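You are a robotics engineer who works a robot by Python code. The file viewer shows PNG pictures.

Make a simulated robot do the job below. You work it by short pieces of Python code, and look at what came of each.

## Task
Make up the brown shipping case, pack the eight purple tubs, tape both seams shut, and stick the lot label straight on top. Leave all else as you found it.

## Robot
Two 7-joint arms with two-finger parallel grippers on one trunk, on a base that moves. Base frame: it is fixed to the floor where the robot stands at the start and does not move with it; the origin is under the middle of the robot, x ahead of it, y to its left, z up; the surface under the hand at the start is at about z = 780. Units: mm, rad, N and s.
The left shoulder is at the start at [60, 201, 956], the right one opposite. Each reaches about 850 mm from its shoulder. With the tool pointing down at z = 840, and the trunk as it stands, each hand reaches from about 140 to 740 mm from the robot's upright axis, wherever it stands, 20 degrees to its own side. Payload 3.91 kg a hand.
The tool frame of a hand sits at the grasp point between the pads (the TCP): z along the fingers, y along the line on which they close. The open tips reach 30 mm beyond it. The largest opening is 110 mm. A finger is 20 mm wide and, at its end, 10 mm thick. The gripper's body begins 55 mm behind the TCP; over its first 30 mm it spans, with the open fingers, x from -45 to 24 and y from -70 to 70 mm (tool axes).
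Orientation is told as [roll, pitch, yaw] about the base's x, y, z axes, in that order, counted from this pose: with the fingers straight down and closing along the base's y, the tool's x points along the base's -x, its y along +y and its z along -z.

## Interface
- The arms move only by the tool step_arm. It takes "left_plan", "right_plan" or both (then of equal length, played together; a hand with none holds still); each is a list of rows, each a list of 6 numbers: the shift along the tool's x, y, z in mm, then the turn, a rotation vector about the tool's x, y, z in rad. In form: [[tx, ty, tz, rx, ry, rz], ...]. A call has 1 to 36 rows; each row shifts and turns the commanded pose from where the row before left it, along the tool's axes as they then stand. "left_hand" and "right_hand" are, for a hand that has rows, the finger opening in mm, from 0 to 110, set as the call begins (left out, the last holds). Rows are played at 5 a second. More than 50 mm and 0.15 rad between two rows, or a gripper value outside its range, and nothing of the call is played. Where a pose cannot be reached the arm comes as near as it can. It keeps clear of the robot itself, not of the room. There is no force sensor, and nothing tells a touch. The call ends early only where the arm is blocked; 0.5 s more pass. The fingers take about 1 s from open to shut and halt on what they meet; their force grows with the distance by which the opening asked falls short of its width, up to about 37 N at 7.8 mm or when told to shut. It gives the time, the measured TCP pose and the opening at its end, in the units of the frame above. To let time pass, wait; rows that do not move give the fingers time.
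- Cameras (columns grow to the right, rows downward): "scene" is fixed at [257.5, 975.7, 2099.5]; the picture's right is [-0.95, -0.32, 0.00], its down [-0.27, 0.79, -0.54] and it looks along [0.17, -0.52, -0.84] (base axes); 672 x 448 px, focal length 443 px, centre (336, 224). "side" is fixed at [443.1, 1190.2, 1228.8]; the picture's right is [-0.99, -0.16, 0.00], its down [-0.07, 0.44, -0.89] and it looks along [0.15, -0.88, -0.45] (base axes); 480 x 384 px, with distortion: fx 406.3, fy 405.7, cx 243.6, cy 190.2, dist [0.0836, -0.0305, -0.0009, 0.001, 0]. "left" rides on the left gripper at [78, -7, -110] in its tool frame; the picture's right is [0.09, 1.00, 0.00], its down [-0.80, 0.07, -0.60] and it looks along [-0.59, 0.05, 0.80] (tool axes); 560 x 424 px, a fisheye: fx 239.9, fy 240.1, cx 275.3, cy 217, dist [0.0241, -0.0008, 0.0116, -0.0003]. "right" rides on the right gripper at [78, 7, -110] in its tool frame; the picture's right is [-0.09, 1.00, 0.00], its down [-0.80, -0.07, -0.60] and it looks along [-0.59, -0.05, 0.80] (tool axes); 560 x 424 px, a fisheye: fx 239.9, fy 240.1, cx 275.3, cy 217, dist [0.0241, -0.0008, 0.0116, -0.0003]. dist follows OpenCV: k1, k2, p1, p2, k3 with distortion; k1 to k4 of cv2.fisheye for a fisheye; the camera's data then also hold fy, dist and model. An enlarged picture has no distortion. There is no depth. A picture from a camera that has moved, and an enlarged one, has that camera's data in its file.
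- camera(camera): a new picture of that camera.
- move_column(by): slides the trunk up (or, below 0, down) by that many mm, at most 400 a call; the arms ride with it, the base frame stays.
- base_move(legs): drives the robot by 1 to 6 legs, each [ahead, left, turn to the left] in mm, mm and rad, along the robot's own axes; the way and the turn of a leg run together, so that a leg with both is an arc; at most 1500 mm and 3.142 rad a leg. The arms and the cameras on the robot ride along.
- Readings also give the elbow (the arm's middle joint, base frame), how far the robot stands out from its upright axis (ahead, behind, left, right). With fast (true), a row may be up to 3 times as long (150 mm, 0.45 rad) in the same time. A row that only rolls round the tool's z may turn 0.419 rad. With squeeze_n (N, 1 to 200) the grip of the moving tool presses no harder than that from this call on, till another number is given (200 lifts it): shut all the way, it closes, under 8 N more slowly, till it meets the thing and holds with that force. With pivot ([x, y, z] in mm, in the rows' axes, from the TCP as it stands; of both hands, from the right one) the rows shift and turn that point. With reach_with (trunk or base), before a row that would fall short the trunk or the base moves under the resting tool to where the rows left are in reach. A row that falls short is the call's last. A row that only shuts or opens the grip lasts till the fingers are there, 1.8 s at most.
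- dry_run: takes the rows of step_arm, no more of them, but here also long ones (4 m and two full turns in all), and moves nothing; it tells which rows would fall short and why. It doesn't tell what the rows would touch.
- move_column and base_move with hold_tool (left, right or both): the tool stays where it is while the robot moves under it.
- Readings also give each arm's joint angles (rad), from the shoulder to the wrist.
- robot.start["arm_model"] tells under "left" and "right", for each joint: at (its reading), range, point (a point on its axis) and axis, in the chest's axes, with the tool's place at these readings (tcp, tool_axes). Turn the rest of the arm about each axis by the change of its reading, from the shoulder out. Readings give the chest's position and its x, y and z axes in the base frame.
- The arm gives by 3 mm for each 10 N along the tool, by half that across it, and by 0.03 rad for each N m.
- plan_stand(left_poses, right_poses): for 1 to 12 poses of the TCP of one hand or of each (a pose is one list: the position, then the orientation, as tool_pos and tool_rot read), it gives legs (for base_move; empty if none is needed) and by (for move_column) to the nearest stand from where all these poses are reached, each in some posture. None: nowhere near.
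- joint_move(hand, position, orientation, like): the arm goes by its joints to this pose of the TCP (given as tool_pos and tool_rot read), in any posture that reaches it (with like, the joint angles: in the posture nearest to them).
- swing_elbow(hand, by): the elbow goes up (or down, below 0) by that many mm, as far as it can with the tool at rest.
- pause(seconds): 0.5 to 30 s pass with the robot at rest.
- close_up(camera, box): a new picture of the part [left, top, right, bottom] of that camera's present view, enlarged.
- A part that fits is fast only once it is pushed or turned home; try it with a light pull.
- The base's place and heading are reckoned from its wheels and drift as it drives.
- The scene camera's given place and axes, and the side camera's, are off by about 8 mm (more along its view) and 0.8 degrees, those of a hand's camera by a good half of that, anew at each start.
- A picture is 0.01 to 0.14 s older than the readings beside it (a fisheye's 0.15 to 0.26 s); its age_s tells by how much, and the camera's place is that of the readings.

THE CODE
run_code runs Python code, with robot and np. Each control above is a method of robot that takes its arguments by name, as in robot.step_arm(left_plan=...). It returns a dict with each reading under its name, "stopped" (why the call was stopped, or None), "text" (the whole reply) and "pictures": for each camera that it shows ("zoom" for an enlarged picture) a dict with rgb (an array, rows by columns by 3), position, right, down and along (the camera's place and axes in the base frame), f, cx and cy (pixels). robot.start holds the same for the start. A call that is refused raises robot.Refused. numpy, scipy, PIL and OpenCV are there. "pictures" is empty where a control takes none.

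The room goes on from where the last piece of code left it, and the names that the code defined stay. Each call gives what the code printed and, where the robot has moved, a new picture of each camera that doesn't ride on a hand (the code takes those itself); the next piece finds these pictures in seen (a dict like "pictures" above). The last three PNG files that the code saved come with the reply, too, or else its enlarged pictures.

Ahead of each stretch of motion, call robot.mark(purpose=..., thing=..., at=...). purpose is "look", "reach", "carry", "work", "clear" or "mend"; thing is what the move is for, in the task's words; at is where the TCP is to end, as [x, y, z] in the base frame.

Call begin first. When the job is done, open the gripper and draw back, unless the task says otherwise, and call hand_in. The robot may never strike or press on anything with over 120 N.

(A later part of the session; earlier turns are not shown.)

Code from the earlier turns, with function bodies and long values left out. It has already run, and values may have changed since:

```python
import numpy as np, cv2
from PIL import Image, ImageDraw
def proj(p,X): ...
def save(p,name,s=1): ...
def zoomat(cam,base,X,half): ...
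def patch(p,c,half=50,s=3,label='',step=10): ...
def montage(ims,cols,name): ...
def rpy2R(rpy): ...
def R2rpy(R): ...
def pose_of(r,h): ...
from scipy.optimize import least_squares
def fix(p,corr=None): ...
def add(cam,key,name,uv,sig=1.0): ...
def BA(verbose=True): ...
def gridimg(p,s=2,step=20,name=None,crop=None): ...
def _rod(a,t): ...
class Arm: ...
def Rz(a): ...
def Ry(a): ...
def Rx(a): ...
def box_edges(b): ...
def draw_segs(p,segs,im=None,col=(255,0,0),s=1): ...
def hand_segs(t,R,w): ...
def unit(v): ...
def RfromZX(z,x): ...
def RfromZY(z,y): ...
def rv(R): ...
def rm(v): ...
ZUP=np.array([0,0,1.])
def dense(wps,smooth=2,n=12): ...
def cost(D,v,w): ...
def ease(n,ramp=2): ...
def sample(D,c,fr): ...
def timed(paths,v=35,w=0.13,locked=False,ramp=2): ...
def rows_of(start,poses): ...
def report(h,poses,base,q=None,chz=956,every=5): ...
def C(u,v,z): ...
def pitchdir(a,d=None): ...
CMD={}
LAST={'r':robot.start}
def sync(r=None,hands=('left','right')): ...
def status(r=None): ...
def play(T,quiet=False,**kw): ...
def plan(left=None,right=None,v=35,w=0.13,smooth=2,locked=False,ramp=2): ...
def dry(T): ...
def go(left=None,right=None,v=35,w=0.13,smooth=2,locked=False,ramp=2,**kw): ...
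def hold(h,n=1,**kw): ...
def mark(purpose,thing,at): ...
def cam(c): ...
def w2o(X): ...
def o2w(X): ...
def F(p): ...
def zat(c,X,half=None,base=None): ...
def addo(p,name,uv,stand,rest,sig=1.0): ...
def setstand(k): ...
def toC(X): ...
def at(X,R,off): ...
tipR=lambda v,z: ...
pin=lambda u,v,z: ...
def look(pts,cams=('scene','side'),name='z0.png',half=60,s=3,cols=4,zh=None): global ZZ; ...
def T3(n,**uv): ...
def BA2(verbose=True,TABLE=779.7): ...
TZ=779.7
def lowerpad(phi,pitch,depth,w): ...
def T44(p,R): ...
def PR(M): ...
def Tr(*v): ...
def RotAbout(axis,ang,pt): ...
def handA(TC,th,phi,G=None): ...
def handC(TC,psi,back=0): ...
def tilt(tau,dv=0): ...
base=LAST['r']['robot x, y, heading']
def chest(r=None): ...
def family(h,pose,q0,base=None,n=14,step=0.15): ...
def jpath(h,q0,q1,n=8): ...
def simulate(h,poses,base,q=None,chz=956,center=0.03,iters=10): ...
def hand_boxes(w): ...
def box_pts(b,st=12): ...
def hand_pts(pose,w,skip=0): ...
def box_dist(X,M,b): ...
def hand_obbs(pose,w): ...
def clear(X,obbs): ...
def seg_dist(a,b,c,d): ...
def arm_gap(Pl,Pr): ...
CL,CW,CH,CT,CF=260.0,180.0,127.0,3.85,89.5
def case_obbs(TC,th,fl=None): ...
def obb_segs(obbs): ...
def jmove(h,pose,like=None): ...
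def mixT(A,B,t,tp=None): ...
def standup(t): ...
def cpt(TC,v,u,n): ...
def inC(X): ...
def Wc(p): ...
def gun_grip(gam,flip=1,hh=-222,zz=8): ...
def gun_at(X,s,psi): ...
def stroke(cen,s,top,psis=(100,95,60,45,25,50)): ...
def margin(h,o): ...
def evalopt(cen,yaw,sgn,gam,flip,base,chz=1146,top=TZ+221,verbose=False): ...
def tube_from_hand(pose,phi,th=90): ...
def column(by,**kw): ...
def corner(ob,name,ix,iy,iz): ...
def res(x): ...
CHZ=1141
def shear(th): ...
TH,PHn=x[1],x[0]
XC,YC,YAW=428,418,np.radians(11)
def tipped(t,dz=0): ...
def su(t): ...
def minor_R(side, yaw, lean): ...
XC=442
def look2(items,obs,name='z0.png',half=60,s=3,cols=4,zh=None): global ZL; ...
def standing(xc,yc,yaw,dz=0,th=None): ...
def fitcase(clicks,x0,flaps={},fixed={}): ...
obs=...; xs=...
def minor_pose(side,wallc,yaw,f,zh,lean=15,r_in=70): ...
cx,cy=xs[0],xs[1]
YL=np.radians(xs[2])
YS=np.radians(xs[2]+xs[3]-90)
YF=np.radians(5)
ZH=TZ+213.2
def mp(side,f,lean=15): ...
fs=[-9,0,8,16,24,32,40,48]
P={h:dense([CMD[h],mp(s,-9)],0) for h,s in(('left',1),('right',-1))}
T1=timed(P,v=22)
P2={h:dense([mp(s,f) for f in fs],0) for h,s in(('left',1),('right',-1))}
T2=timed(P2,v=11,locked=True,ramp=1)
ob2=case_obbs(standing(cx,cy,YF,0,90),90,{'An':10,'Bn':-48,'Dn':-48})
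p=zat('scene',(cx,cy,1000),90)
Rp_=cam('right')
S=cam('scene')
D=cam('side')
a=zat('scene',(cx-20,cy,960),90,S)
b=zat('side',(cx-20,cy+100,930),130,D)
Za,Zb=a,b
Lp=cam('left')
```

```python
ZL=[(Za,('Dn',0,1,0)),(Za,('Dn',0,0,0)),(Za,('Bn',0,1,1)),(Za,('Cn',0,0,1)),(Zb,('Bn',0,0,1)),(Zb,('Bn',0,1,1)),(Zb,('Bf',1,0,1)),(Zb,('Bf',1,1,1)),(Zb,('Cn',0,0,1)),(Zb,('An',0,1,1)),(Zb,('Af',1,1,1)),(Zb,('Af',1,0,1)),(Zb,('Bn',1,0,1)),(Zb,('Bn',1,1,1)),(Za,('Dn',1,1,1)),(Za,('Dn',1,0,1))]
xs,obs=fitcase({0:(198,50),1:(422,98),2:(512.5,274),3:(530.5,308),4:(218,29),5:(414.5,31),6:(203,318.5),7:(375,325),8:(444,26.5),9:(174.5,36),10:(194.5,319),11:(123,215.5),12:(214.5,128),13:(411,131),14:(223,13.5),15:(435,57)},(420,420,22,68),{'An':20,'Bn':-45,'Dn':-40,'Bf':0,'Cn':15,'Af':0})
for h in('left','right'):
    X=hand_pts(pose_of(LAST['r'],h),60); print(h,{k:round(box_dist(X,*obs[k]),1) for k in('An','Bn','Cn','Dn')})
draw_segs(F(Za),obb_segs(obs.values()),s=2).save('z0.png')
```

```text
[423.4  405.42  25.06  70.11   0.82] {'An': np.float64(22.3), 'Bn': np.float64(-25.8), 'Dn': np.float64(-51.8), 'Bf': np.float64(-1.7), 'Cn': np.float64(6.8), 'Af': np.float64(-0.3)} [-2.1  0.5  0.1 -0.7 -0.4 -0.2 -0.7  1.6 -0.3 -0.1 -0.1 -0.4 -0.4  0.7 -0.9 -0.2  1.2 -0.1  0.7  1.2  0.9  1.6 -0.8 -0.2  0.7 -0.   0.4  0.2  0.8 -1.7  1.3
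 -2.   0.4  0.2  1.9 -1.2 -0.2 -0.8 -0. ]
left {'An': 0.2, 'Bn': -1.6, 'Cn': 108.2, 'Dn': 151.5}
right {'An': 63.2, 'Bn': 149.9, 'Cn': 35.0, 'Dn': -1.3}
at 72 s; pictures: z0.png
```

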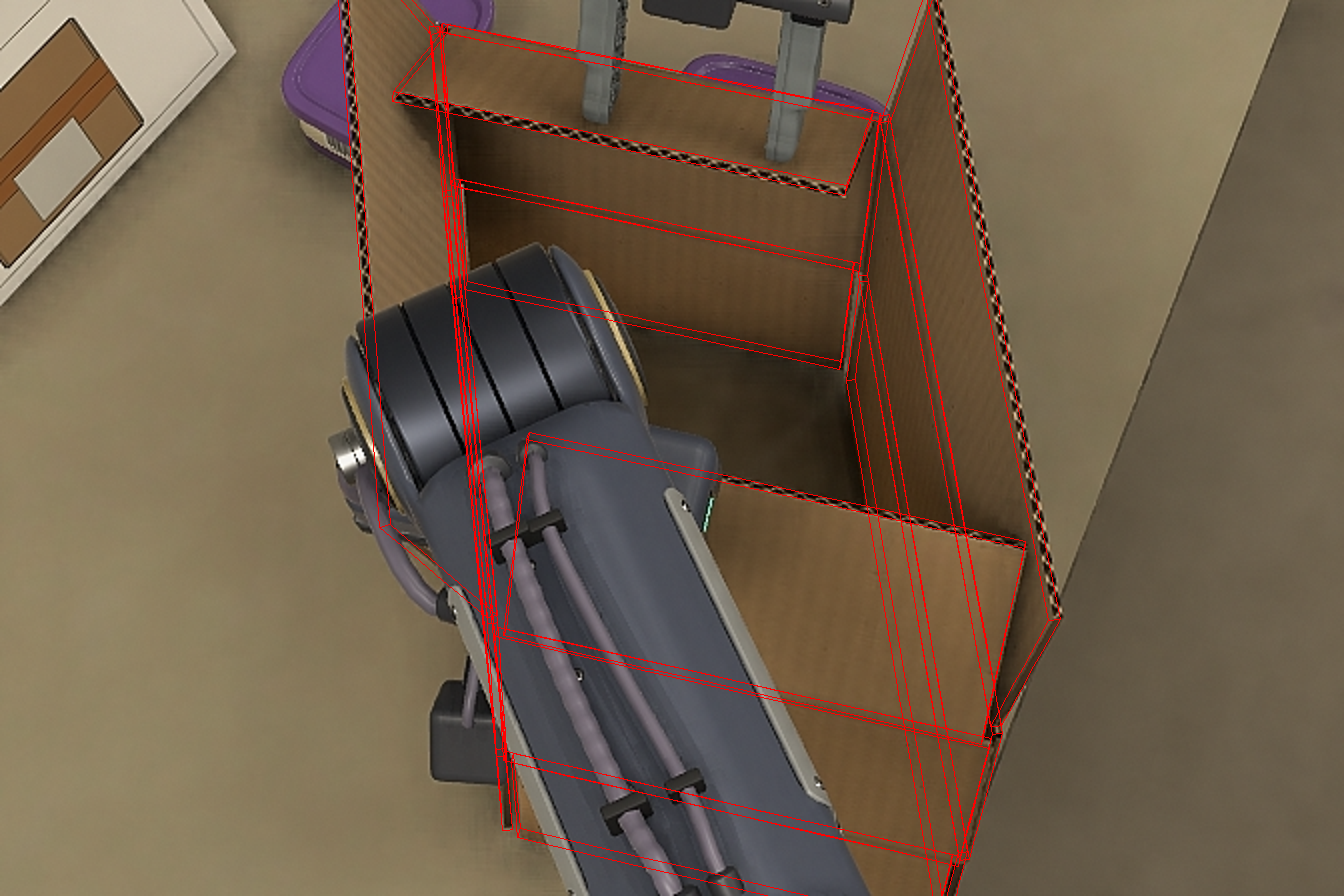

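```python
def walls(xs):
    yl=np.radians(xs[2]); ys=np.radians(xs[2]+xs[3]-90); c=np.array([xs[0],xs[1],0])
    return {1:c+Rz(yl)@[0,130,0],-1:c-Rz(yl)@[0,130,0]},ys
def mpose(side,wc,ys,f,lat=0,yaw=None,r=70,lean=15,zh=None):
    p,R=minor_pose(side,wc+Rz(ys)@[lat,0,0],ys,f,ZH if zh is None else zh,lean,r)
    if yaw is not None:
        tip=p+R@[0,0,30]; Q=Rz(yaw-ys); R=Q@R; p=tip-R@[0,0,30]
    return p,R
WC,ys=walls(xs); yh=np.radians(13)
# left: swing the far finger off about the near one, then go on
pL,RL=CMD['left']; near=pL+RL@[0,-35,30] if (RL[:,1]@[1,0,0])>0 else pL+RL@[0,35,30]
Q=Rz(np.radians(9)); l1=(near+Q@(pL-near)+Rz(ys)@[-6,0,2],Q@RL)
WL=[l1,mpose(1,WC[1],ys,36,38,yh,60),mpose(1,WC[1],ys,48,28,yh,68),mpose(1,WC[1],ys,60,22,yh,70)]
WR=[mpose(-1,WC[-1],ys,53,-22,np.radians(7),74),mpose(-1,WC[-1],ys,54,-16,np.radians(10),73),mpose(-1,WC[-1],ys,57,-12,yh,71),mpose(-1,WC[-1],ys,61,-10,yh,70)]
for a in [CMD['left']]+WL+[CMD['right']]+WR: print(a[0].round(1))
mark('mend','end flaps of the case',WL[-1][0])
go(left=WL[:1],right=WR[:1],v=8,w=0.08,smooth=0,ramp=0,quiet=True)
go(left=WL[1:],right=WR[1:],v=10,smooth=0,locked=True,ramp=1,left_hand=0,right_hand=0)
def snap(cx=None,cy=None):
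    global Za,Zb
    cx=xs[0] if cx is None else cx; cy=xs[1] if cy is None else cy
    Za=zat('scene',(cx,cy,980),100); Zb=zat('side',(cx,cy+100,930),140)
    gridimg(Za,2,20,'z0.png'); gridimg(Zb,2.5,20,'z1.png')
    montage([save(cam(h),'t.png',1.3) for h in('left','right')],2,'z2.png')
snap()
```

```text
[ 437.7  523.1 1069. ]
[ 429.6  527.8 1071. ]
[ 406.5  511.8 1070.1]
[ 397.9  495.1 1067.7]
[ 392.9  483.9 1057.6]
[ 452.7  327.7 1069. ]
[ 453.2  324.9 1066.9]
[ 459.6  325.5 1065.3]
[ 463.9  326.6 1061.2]
[ 465.8  328.7 1056.6]
left pos [ 396.8  486.1 1061.9] err [3.9 2.2 4.3] rot err [ 0.005 -0.01   0.012] w 0.0 q [ 0.01  0.9   0.77  1.5  -0.83  1.07 -0.33] elbow [ 225.  795. 1339.]
right pos [ 464.8  325.8 1063.3] err [-1.  -2.9  6.7] rot err [-0.005  0.001  0.003] w 0.1 q [ 0.22  0.78  0.4   1.21 -0.39  1.28 -1.59] elbow [ 187.  191. 1350.]
t 74.9 base [-98.4, 525.1, -0.007] chest [-100.7, 525.2, 1142.1]
at 75 s; pictures: scene, side, z1.png, t.png, z2.png
```

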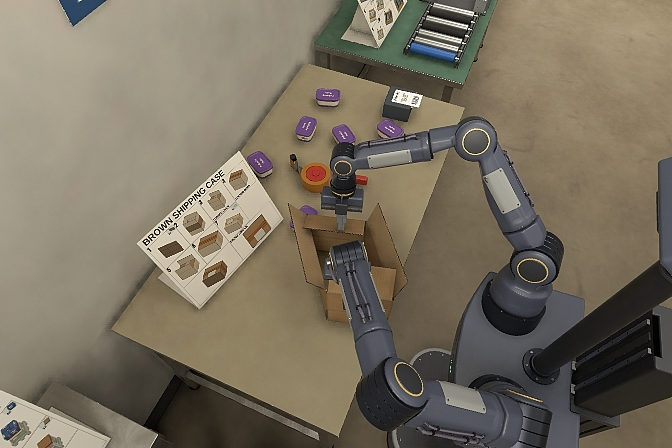

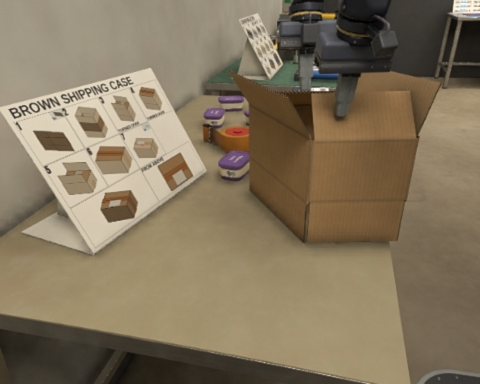

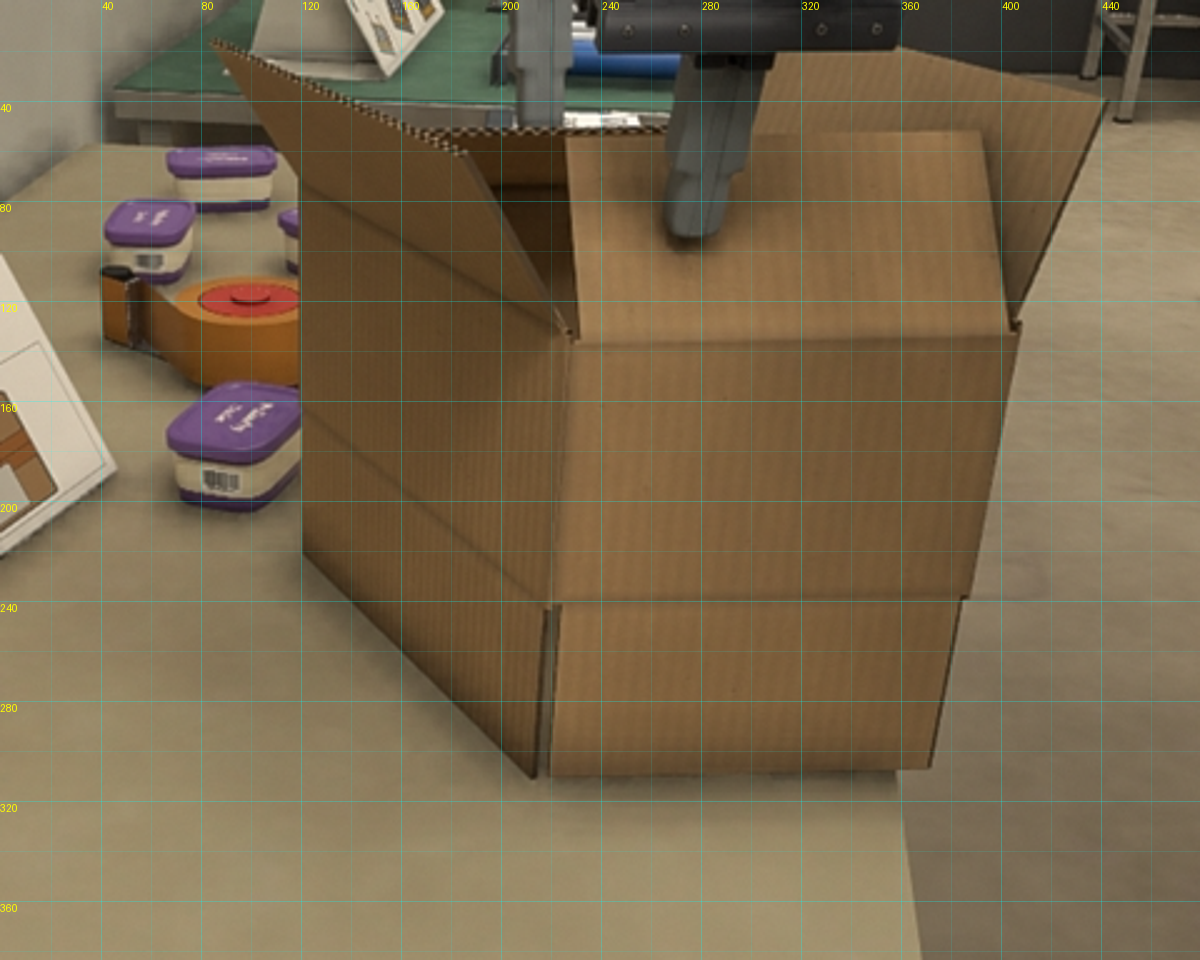

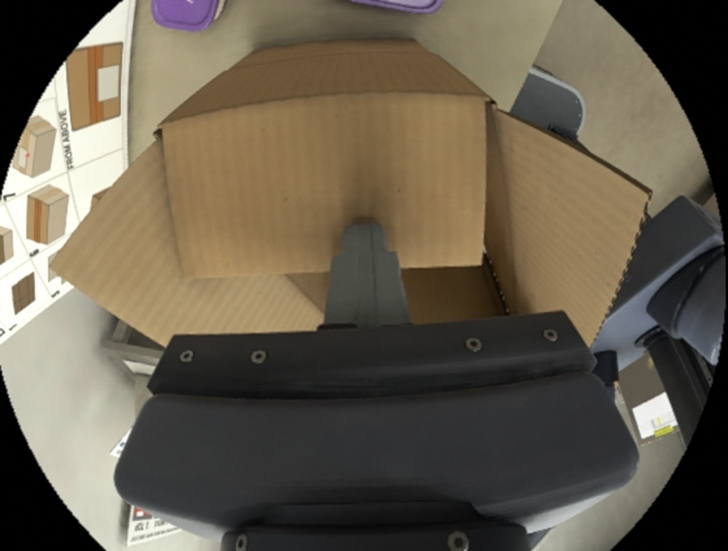

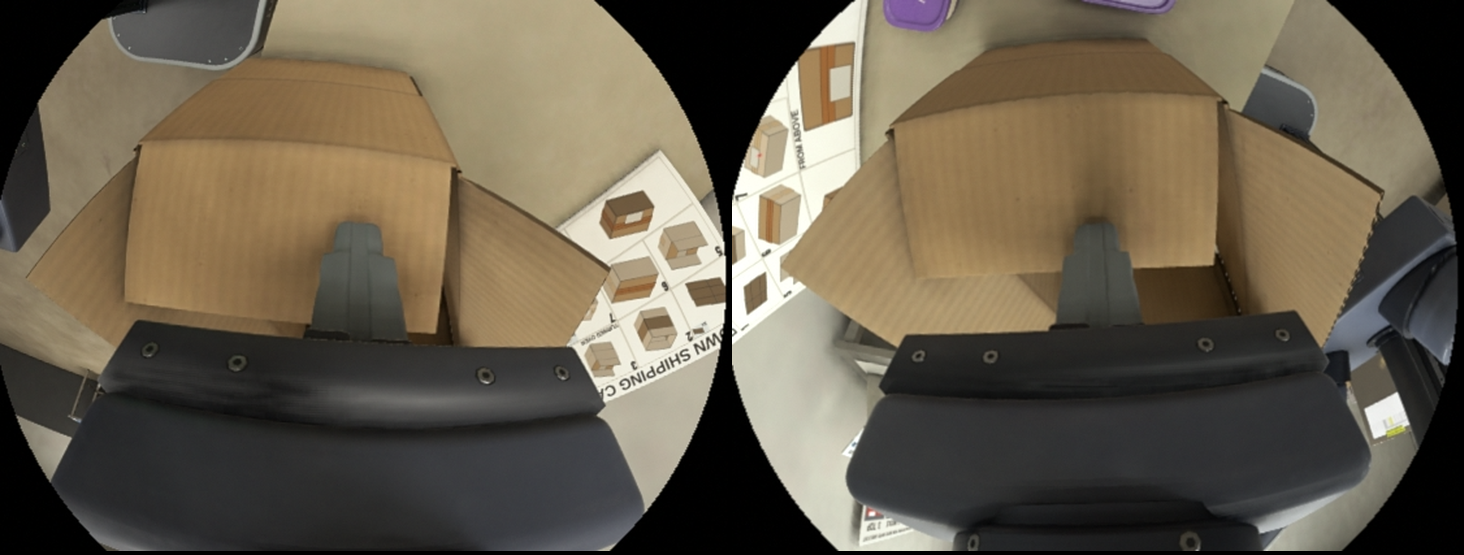

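```python
gridimg(Za,2,20,'z0.png')
```

```text
at 75 s; pictures: z0.png
```

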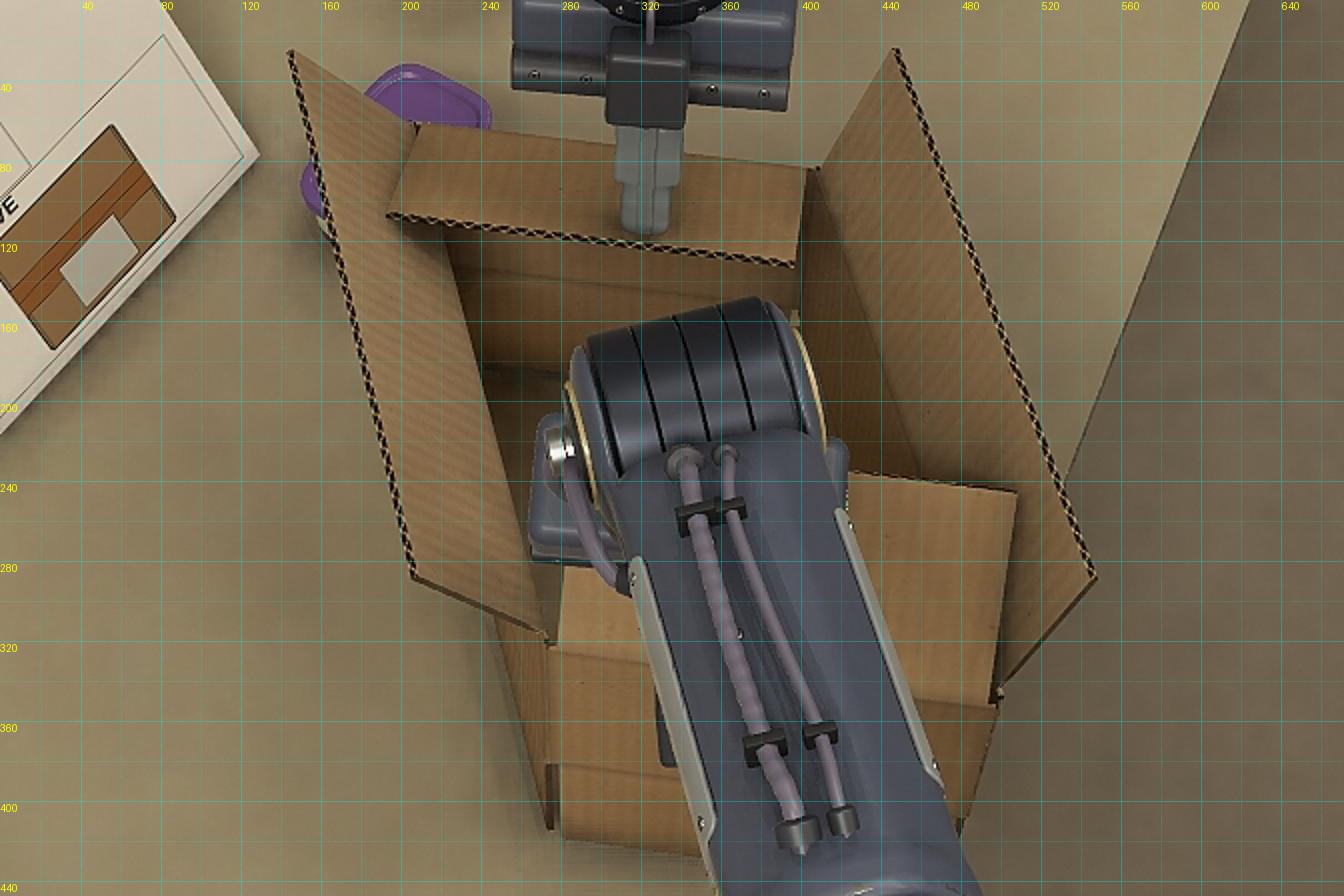

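```python
ZL=[(Za,('Dn',0,1,0)),(Za,('Dn',0,0,0)),(Za,('Bn',0,1,1)),(Za,('Cn',0,0,1)),(Za,('Cn',0,1,1)),(Za,('An',0,0,1)),(Za,('An',0,1,1)),(Za,('Dn',1,1,1)),(Za,('Dn',1,0,1)),(Za,('Bf',1,0,1)),
    (Zb,('Bn',0,0,1)),(Zb,('Bn',0,1,1)),(Zb,('Bf',1,0,1)),(Zb,('Bf',1,1,1)),(Zb,('Cn',0,0,1)),(Zb,('An',0,1,1)),(Zb,('Af',1,1,1)),(Zb,('Af',1,0,1)),(Zb,('Bn',1,0,1)),(Zb,('Bn',1,1,1))]
xs,obs=fitcase({0:(192,108),1:(396.5,134),2:(508,246),3:(548,289),4:(449,23),5:(143,25),6:(205,289),7:(209,61.5),8:(402.5,84),9:(281,418.5),10:(226,54.5),11:(391,52),12:(219.5,310),13:(371,307),14:(443,40),15:(184.5,62),16:(211.5,311),17:(120.5,220.5),18:(231,136),19:(403,132)},(420,400,33,68),{'An':35,'Bn':-45,'Dn':-55,'Bf':0,'Cn':25,'Af':0})
for h in('left','right'):
    X=hand_pts(pose_of(LAST['r'],h),0); print(h,{k:round(box_dist(X,*obs[k]),1) for k in('An','Bn','Cn','Dn')})
draw_segs(F(Za),obb_segs(obs.values()),s=2).save('z0.png')
```

```text
[424.67 385.86  32.78  68.1    0.22] {'An': np.float64(32.2), 'Bn': np.float64(-43.2), 'Dn': np.float64(-60.5), 'Bf': np.float64(-1.1), 'Cn': np.float64(17.5), 'Af': np.float64(-1.1)} [-0.9  0.8 -0.2 -0.7 -0.  -0.3 -0.   1.5 -0.6  0.5  0.4  0.3  1.   1.2  0.5 -2.8  0.4 -2.7 -2.  -0.4 -0.9 -0.2  0.5 -0.1 -1.1  0.9 -0.8  0.2  0.8  1.1  0.8
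  1.6  0.7  1.  -0.5  0.4  0.7 -1.7  1.1 -0.8  0.1 -0.3  0.2 -0.6 -0.1 -0.7 -0.1]
left {'An': 53.5, 'Bn': 0.0, 'Cn': 89.7, 'Dn': 128.6}
right {'An': 78.2, 'Bn': 110.3, 'Cn': 51.4, 'Dn': -0.8}
at 75 s; pictures: z0.png
```

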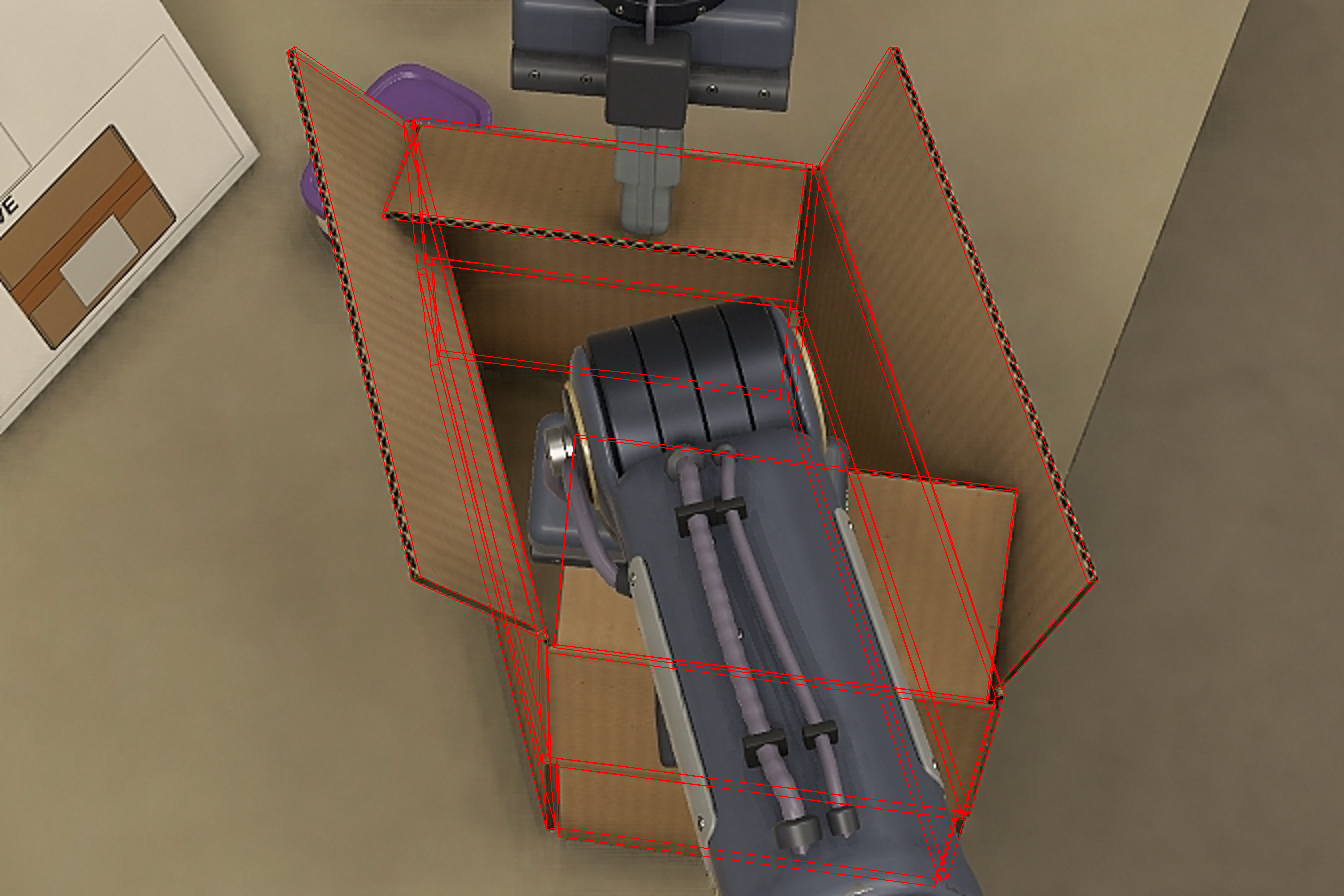

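```python
WC,ys=walls(xs)
def lat_of(h,side):
    p,R=CMD[h]; return (p+R@[0,0,30]-WC[side])@(Rz(ys)@[1,0,0])
lL,lR=lat_of('left',1),lat_of('right',-1); print(lL,lR,np.degrees(ys))
upp=lambda P,dz:(P[0]+[0,0,dz],P[1])
WL=[mpose(1,WC[1],ys,36,lL,yh,58),mpose(1,WC[1],ys,24,lL,yh,62),mpose(1,WC[1],ys,8,lL,yh,70),upp(mpose(1,WC[1],ys,0,lL,yh,70),40)]
WR=[mpose(-1,WC[-1],ys,52,lR,yh,74),mpose(-1,WC[-1],ys,38,lR,yh,74),mpose(-1,WC[-1],ys,18,lR,yh,74),upp(mpose(-1,WC[-1],ys,4,lR,yh,70),40)]
mark('mend','brown shipping case',WL[-1][0])
go(left=WL,right=WR,v=13,smooth=0,locked=True,ramp=1)
def snap(cx=None,cy=None,cz=980):
    global Za,Zb
    cx=xs[0] if cx is None else cx; cy=xs[1] if cy is None else cy
    Za=zat('scene',(cx,cy,cz),100); Zb=zat('side',(cx,cy+100,cz-50),140)
    gridimg(Za,2,20,'z0.png'); gridimg(Zb,2.5,20,'z1.png')
    montage([Image.fromarray(cam(h)['rgb']).resize((728,551),Image.LANCZOS) for h in('left','right')],2,'z2.png')
snap()
```

```text
36.101693069698065 -19.21212797452173 10.88004149634736
left pos [ 386.1  521.5 1128.8] err [ 0.7 -1.3 -0.5] rot err [-0.001  0.001  0.002] w 0.0 q [ 0.07  0.75  0.85  1.5  -0.7   1.2  -0.42] elbow [ 191.  825. 1368.]
right pos [ 478.3  258.9 1127.7] err [-1.3  2.  -1.7] rot err [-0.    -0.003  0.003] w 0.1 q [ 0.27  0.75  0.4   0.98 -0.36  1.52 -1.72] elbow [ 176.  176. 1355.]
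t 77.6 base [-98.5, 525.1, -0.007] chest [-98.2, 525.2, 1142.5]
at 78 s; pictures: scene, side, z0.png, z1.png, z2.png
```

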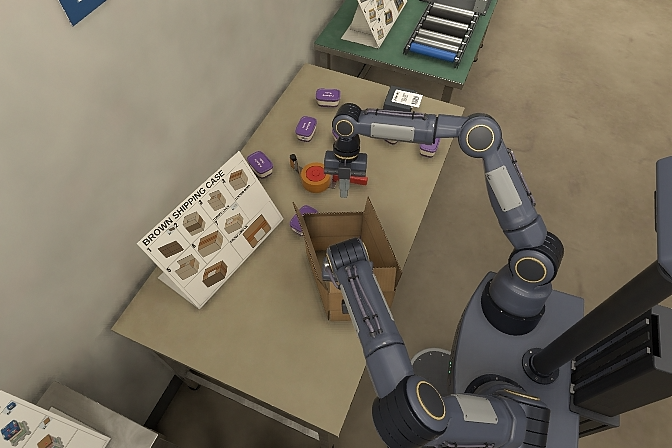

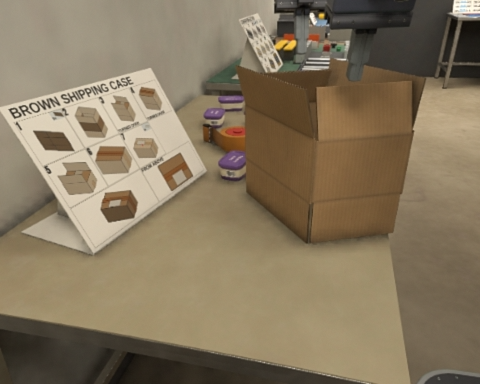

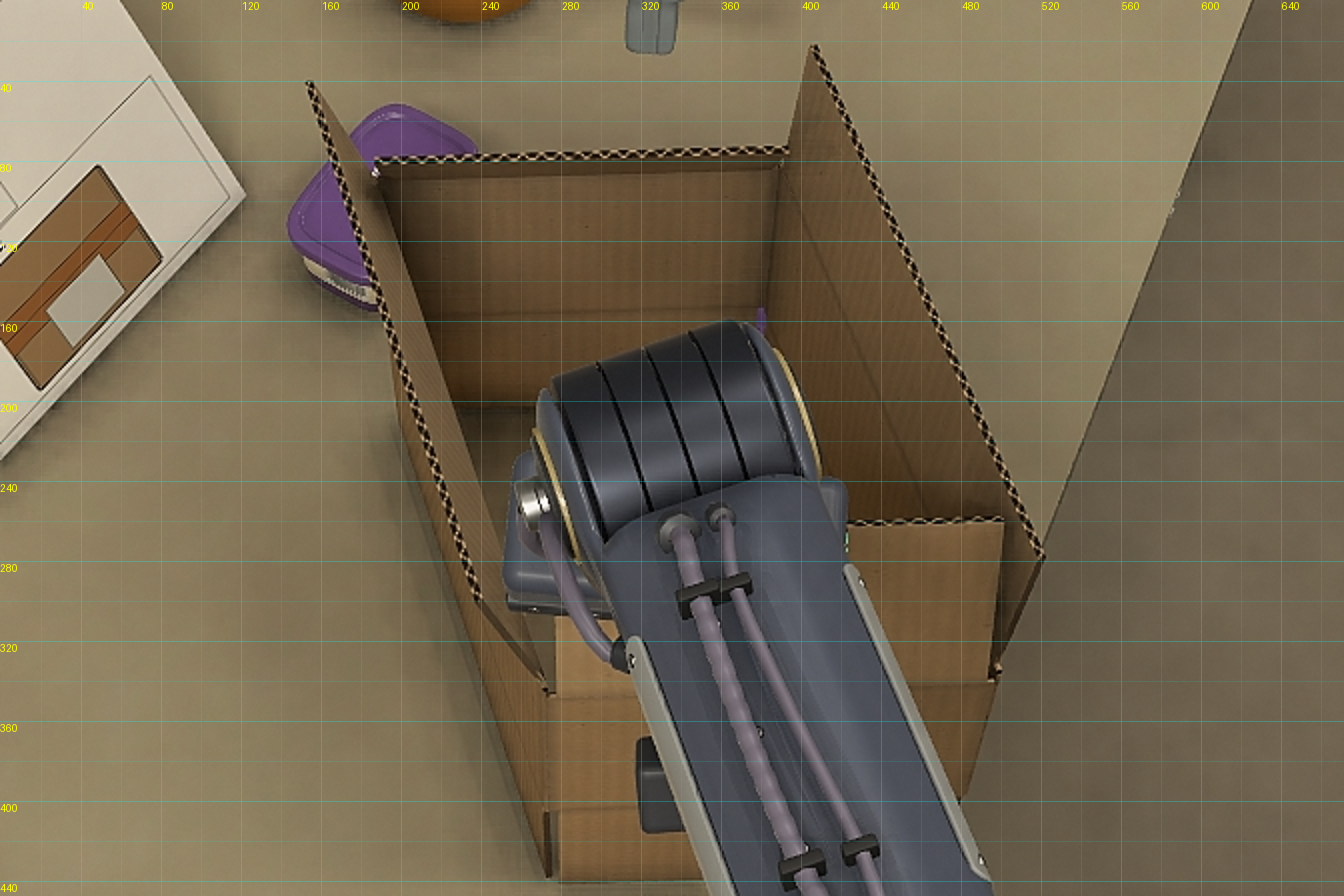

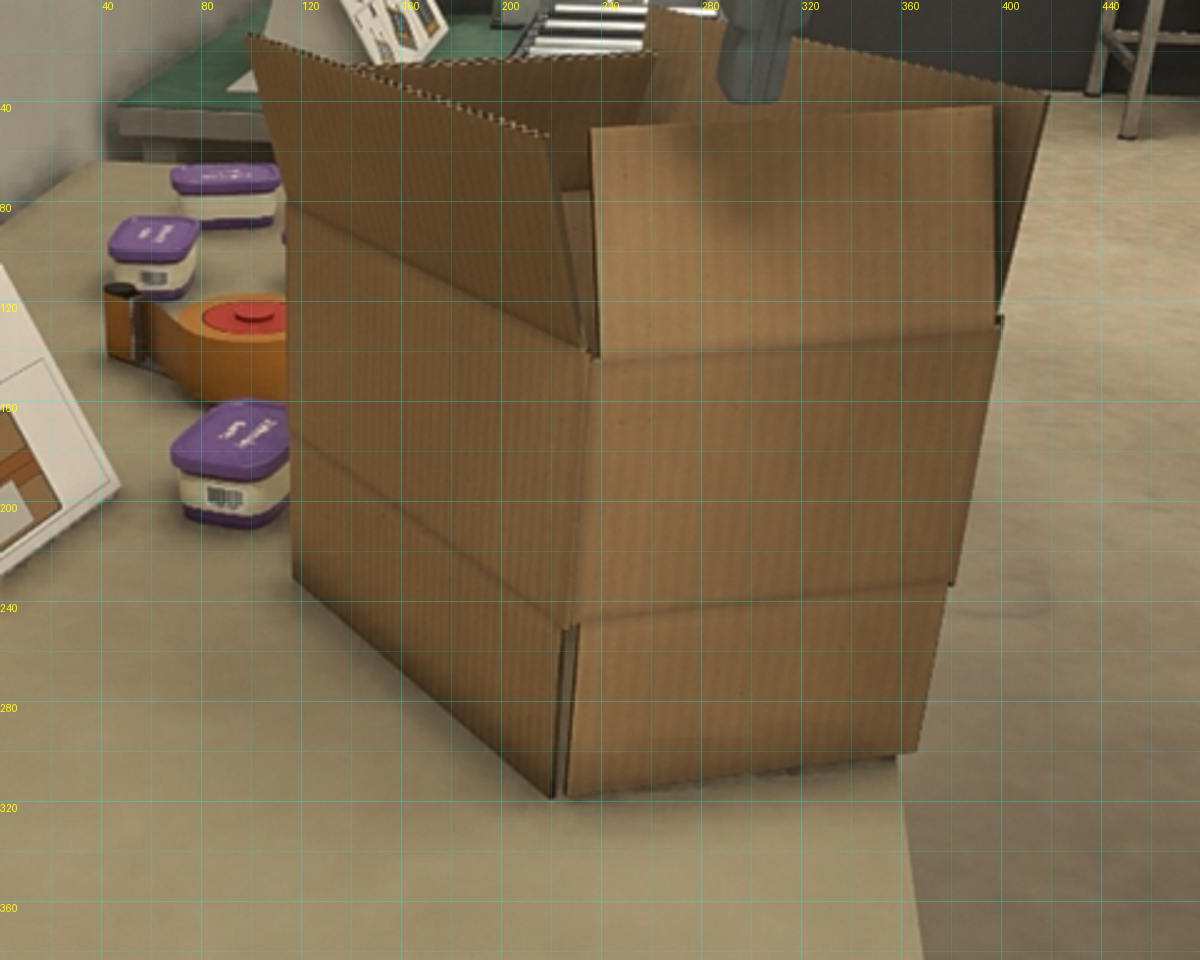

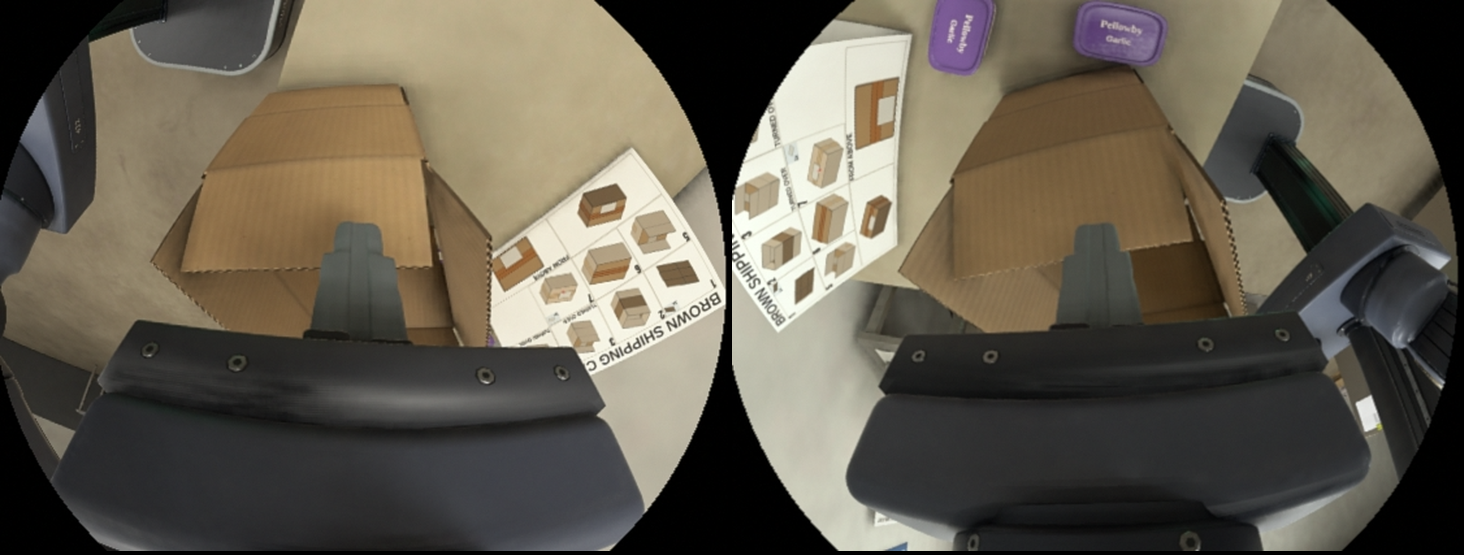

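```python
ZL=[(Za,('Dn',0,1,0)),(Za,('Dn',0,0,0)),(Za,('Bn',0,1,1)),(Za,('Cn',0,0,1)),(Za,('Cn',0,1,1)),(Za,('An',0,0,1)),(Za,('An',0,1,1)),(Za,('Bf',1,0,1)),
    (Zb,('Bn',0,0,1)),(Zb,('Bn',0,1,1)),(Zb,('Bf',1,0,1)),(Zb,('Bf',1,1,1)),(Zb,('Cn',0,0,1)),(Zb,('An',0,1,1)),(Zb,('Af',1,1,1)),(Zb,('Af',1,0,1)),(Zb,('Bn',1,0,1)),(Zb,('Bn',1,1,1))]
xs,obs=fitcase({0:(188,82),1:(393.5,76),2:(501.5,261),3:(522,277),4:(409,22),5:(152,41),6:(237,300.5),7:(280,440.5),8:(236,51),9:(396.5,41.5),10:(226,317),11:(366,299.5),12:(419.5,38),13:(217,55),14:(220,319),15:(117,230),16:(239,142.5),17:(397,129.5)},(420,390,35,75),{'An':15,'Bn':-15,'Dn':-20,'Bf':0,'Cn':7,'Af':0})
draw_segs(F(Za),obb_segs(obs.values()),s=2).save('z0.png')
```

```text
[429.62 375.43  36.22  74.75   0.31] {'An': np.float64(15.1), 'Bn': np.float64(-18.1), 'Dn': np.float64(-30.8), 'Bf': np.float64(-1.1), 'Cn': np.float64(4.4), 'Af': np.float64(-2.0)} [-1.3  0.1  1.1 -0.1  0.5 -0.5  0.2  0.7 -0.7 -1.9  0.1 -1.5 -0.1  0.8 -1.5 -0.3  0.  -0.2  0.6  0.2 -0.5  1.1 -0.4  0.4  0.6  0.1 -0.   0.7  0.1  0.1 -0.1
  0.1  1.   0.3  0.8  0.4  0.2  0.  -0.3 -1.1 -0.1 -0.3 -0.2]
at 78 s; pictures: z0.png
```

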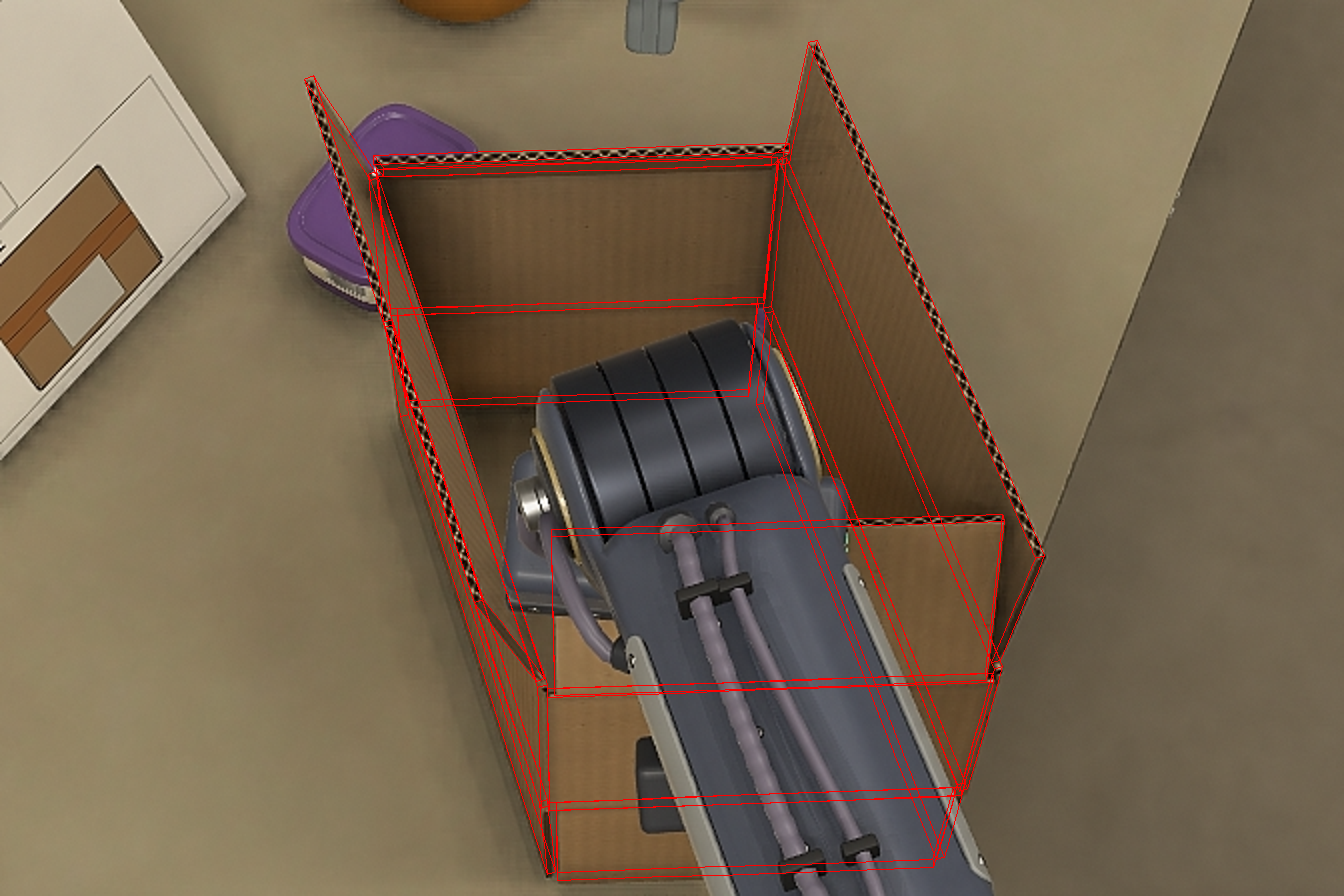

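```python
TH=xs[3]; TCs=standing(xs[0],xs[1],np.radians(xs[2]),xs[4],TH)
yw=np.radians(10); zc=np.array([np.cos(yw),-np.sin(yw),0]); RC=RfromZY(zc,[0,0,1]); GC=T44(np.array([38,325,1.9])-30*zc,RC)
gL=handC(TCs,4.4); print(gL[1].round(2),CMD['left'][1].round(2))
T=plan(left=[handC(TCs,4.4,58),gL],v=25)
print([round(clear(hand_pts(p,40),obs.values())) for p in T['left']])
sL=simulate('left',T['left'],base,LAST['r']['left_joint angles'],CHZ,0.005); print(sL[-1][0].round(2),sL[-1][3][[3,5]].round())
mark('mend','near side flap of the case',gL[0])
play(T,left_hand=40)
p=zat('left',gL[0],70); save(p,'z1.png',1.5)
```

```text
[[-0.57  0.8   0.16]
 [ 0.8   0.59 -0.1 ]
 [-0.17  0.08 -0.98]] [[-0.22  0.97  0.06]
 [ 0.94  0.22 -0.25]
 [-0.26 -0.   -0.97]]
[35, 29, 25, 21, 24, 19, 11, 10, 18, 18, 18]
[-0.5   0.97  0.57  1.38 -0.84  1.15  0.38] [[ 204.  663. 1367.]
 [ 291.  377. 1279.]]
left pos [ 327.9  356.  1075.8] err [ 2.9 -1.4 -2.2] rot err [ 0.001  0.002 -0.002] w 40.0 q [-0.48  0.98  0.61  1.39 -0.87  1.16  0.39] elbow [ 209.  665. 1365.]
right pos [ 479.2  257.9 1127.9] err [-0.4  1.  -1.5] rot err [-0.    -0.003  0.003] w 0.1 q [ 0.26  0.75  0.4   0.97 -0.36  1.53 -1.72] elbow [ 177.  180. 1353.]
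t 80.3 base [-98.5, 525.2, -0.007] chest [-99.4, 523.4, 1140.9]
at 80 s; pictures: scene, side, z1.png
```

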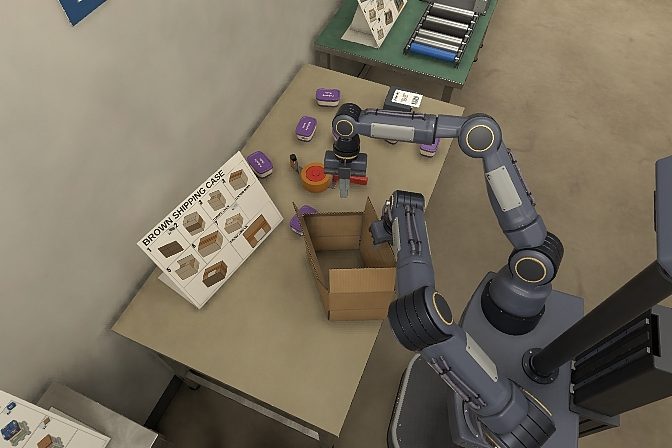

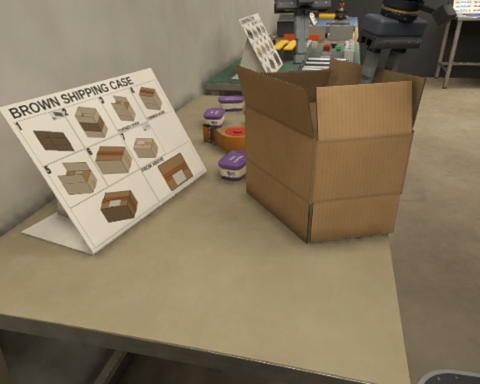

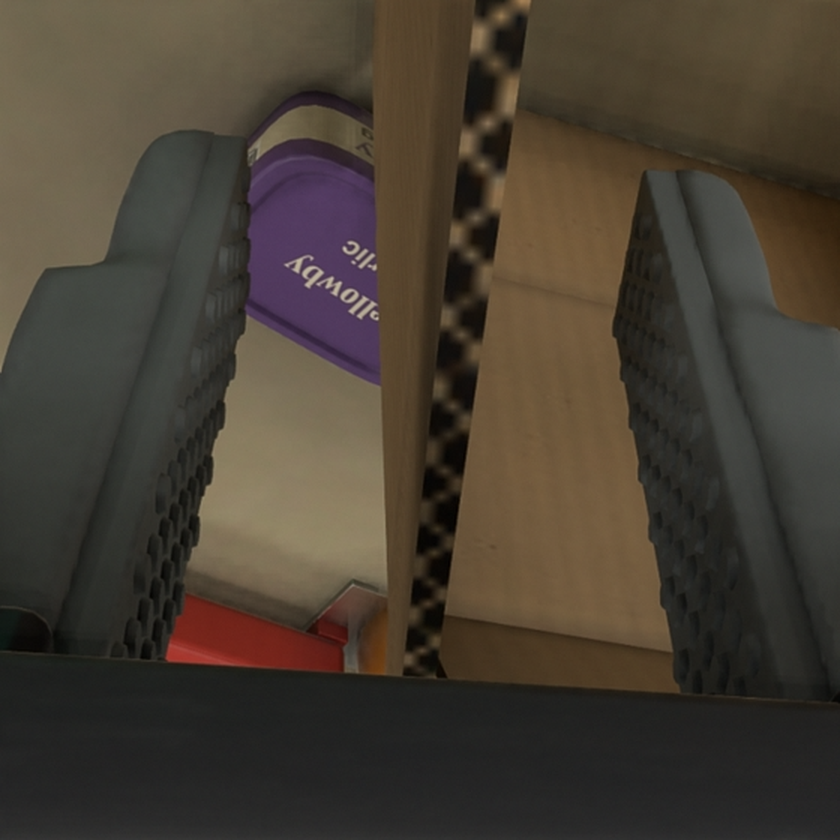

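```python
hold('left',1,left_hand=0,quiet=True)
GC=T44(np.array([38,325,1.9])-30*zc,RC)
YF=np.radians(8); TCf=standing(446,420,YF,0.3,90)
def TCd(du,dz=0): return Tr(0,0,dz)@TCf@Tr(0,du,0)
def mixM(A,B,t,c):
    c=np.array(c,float); ca=A[:3,:3]@c+A[:3,3]; cb=B[:3,:3]@c+B[:3,3]; R=A[:3,:3]@rm(rv(A[:3,:3].T@B[:3,:3])*t); return T44(ca*(1-t)+cb*t-R@c,R)
def Dpose(TC,th,f,d=128,r=68,lean=15):
    t=np.radians(th); e=np.array([0,-np.cos(t),np.sin(t)]); wc=cpt(TC,94,176.6,CT)+TC[:3,:3]@e*d
    ew=TC[:3,:3]@e; return minor_pose(-1,wc,np.arctan2(ew[1],ew[0]),f,ZH,lean,r)
ts=np.linspace(0,1,7)[1:]
Ms=[Tr(0,0,1.5*min(1,3*t))@mixM(TCs,TCd(65),t,(90,325,0)) for t in ts]
WL=[handC(M,4.4-3.4*t) for M,t in zip(Ms,ts)]
preD=Dpose(TCd(65),TH,12,r=72); preD=(preD[0]+[0,0,22],preD[1])
WR=[(CMD['right'][0]*(1-t)+preD[0]*t+[0,0,14*np.sin(np.pi*t)],CMD['right'][1]@rm(rv(CMD['right'][1].T@preD[1])*t)) for t in ts]
for M,pr in zip(Ms,WR):
    ob=case_obbs(M,TH,{'An':15,'Bn':-18,'Dn':-31,'Cn':3}); print(round(clear(hand_pts(pr,0),ob.values())),corner(ob,'Cf',1,1,1).round(),corner(ob,'Af',1,0,1).round())
mark('mend','brown shipping case',WL[-1][0])
go(left=WL,right=WR,v=18,w=0.07,smooth=0,locked=True)
snap(440,450)
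ob=case_obbs(TCd(65,1.5),TH,{'An':15,'Bn':-18,'Dn':-31,'Cn':1}); draw_segs(F(Za),obb_segs(ob.values()),gridimg(Za,2,20),s=2).save('z0.png')
```

```text
46 [409. 254. 781.] [589. 309. 781.]
48 [400. 271. 782.] [584. 310. 782.]
49 [391. 288. 782.] [577. 312. 782.]
46 [382. 306. 782.] [569. 315. 782.]
40 [372. 325. 782.] [559. 319. 782.]
34 [362. 346. 782.] [548. 324. 782.]
left pos [ 342.8  488.6 1082.1] err [ 1.6 -6.2  2.3] rot err [ 0.002 -0.013 -0.008] w 2.8 q [-0.03  0.8   0.81  1.64 -0.82  1.13 -0.31] elbow [ 202.  799. 1363.]
right pos [ 492.4  321.6 1111.2] err [ 0.3  0.8 -1.3] rot err [0.002 0.005 0.004] w 0.1 q [ 0.15  0.75  0.34  1.09 -0.33  1.32 -1.28] elbow [ 183.  202. 1361.]
t 83.5 base [-98.5, 525.1, -0.007] chest [-98.9, 523.0, 1140.2]
at 83 s; pictures: scene, side, z1.png, z2.png, z0.png
```

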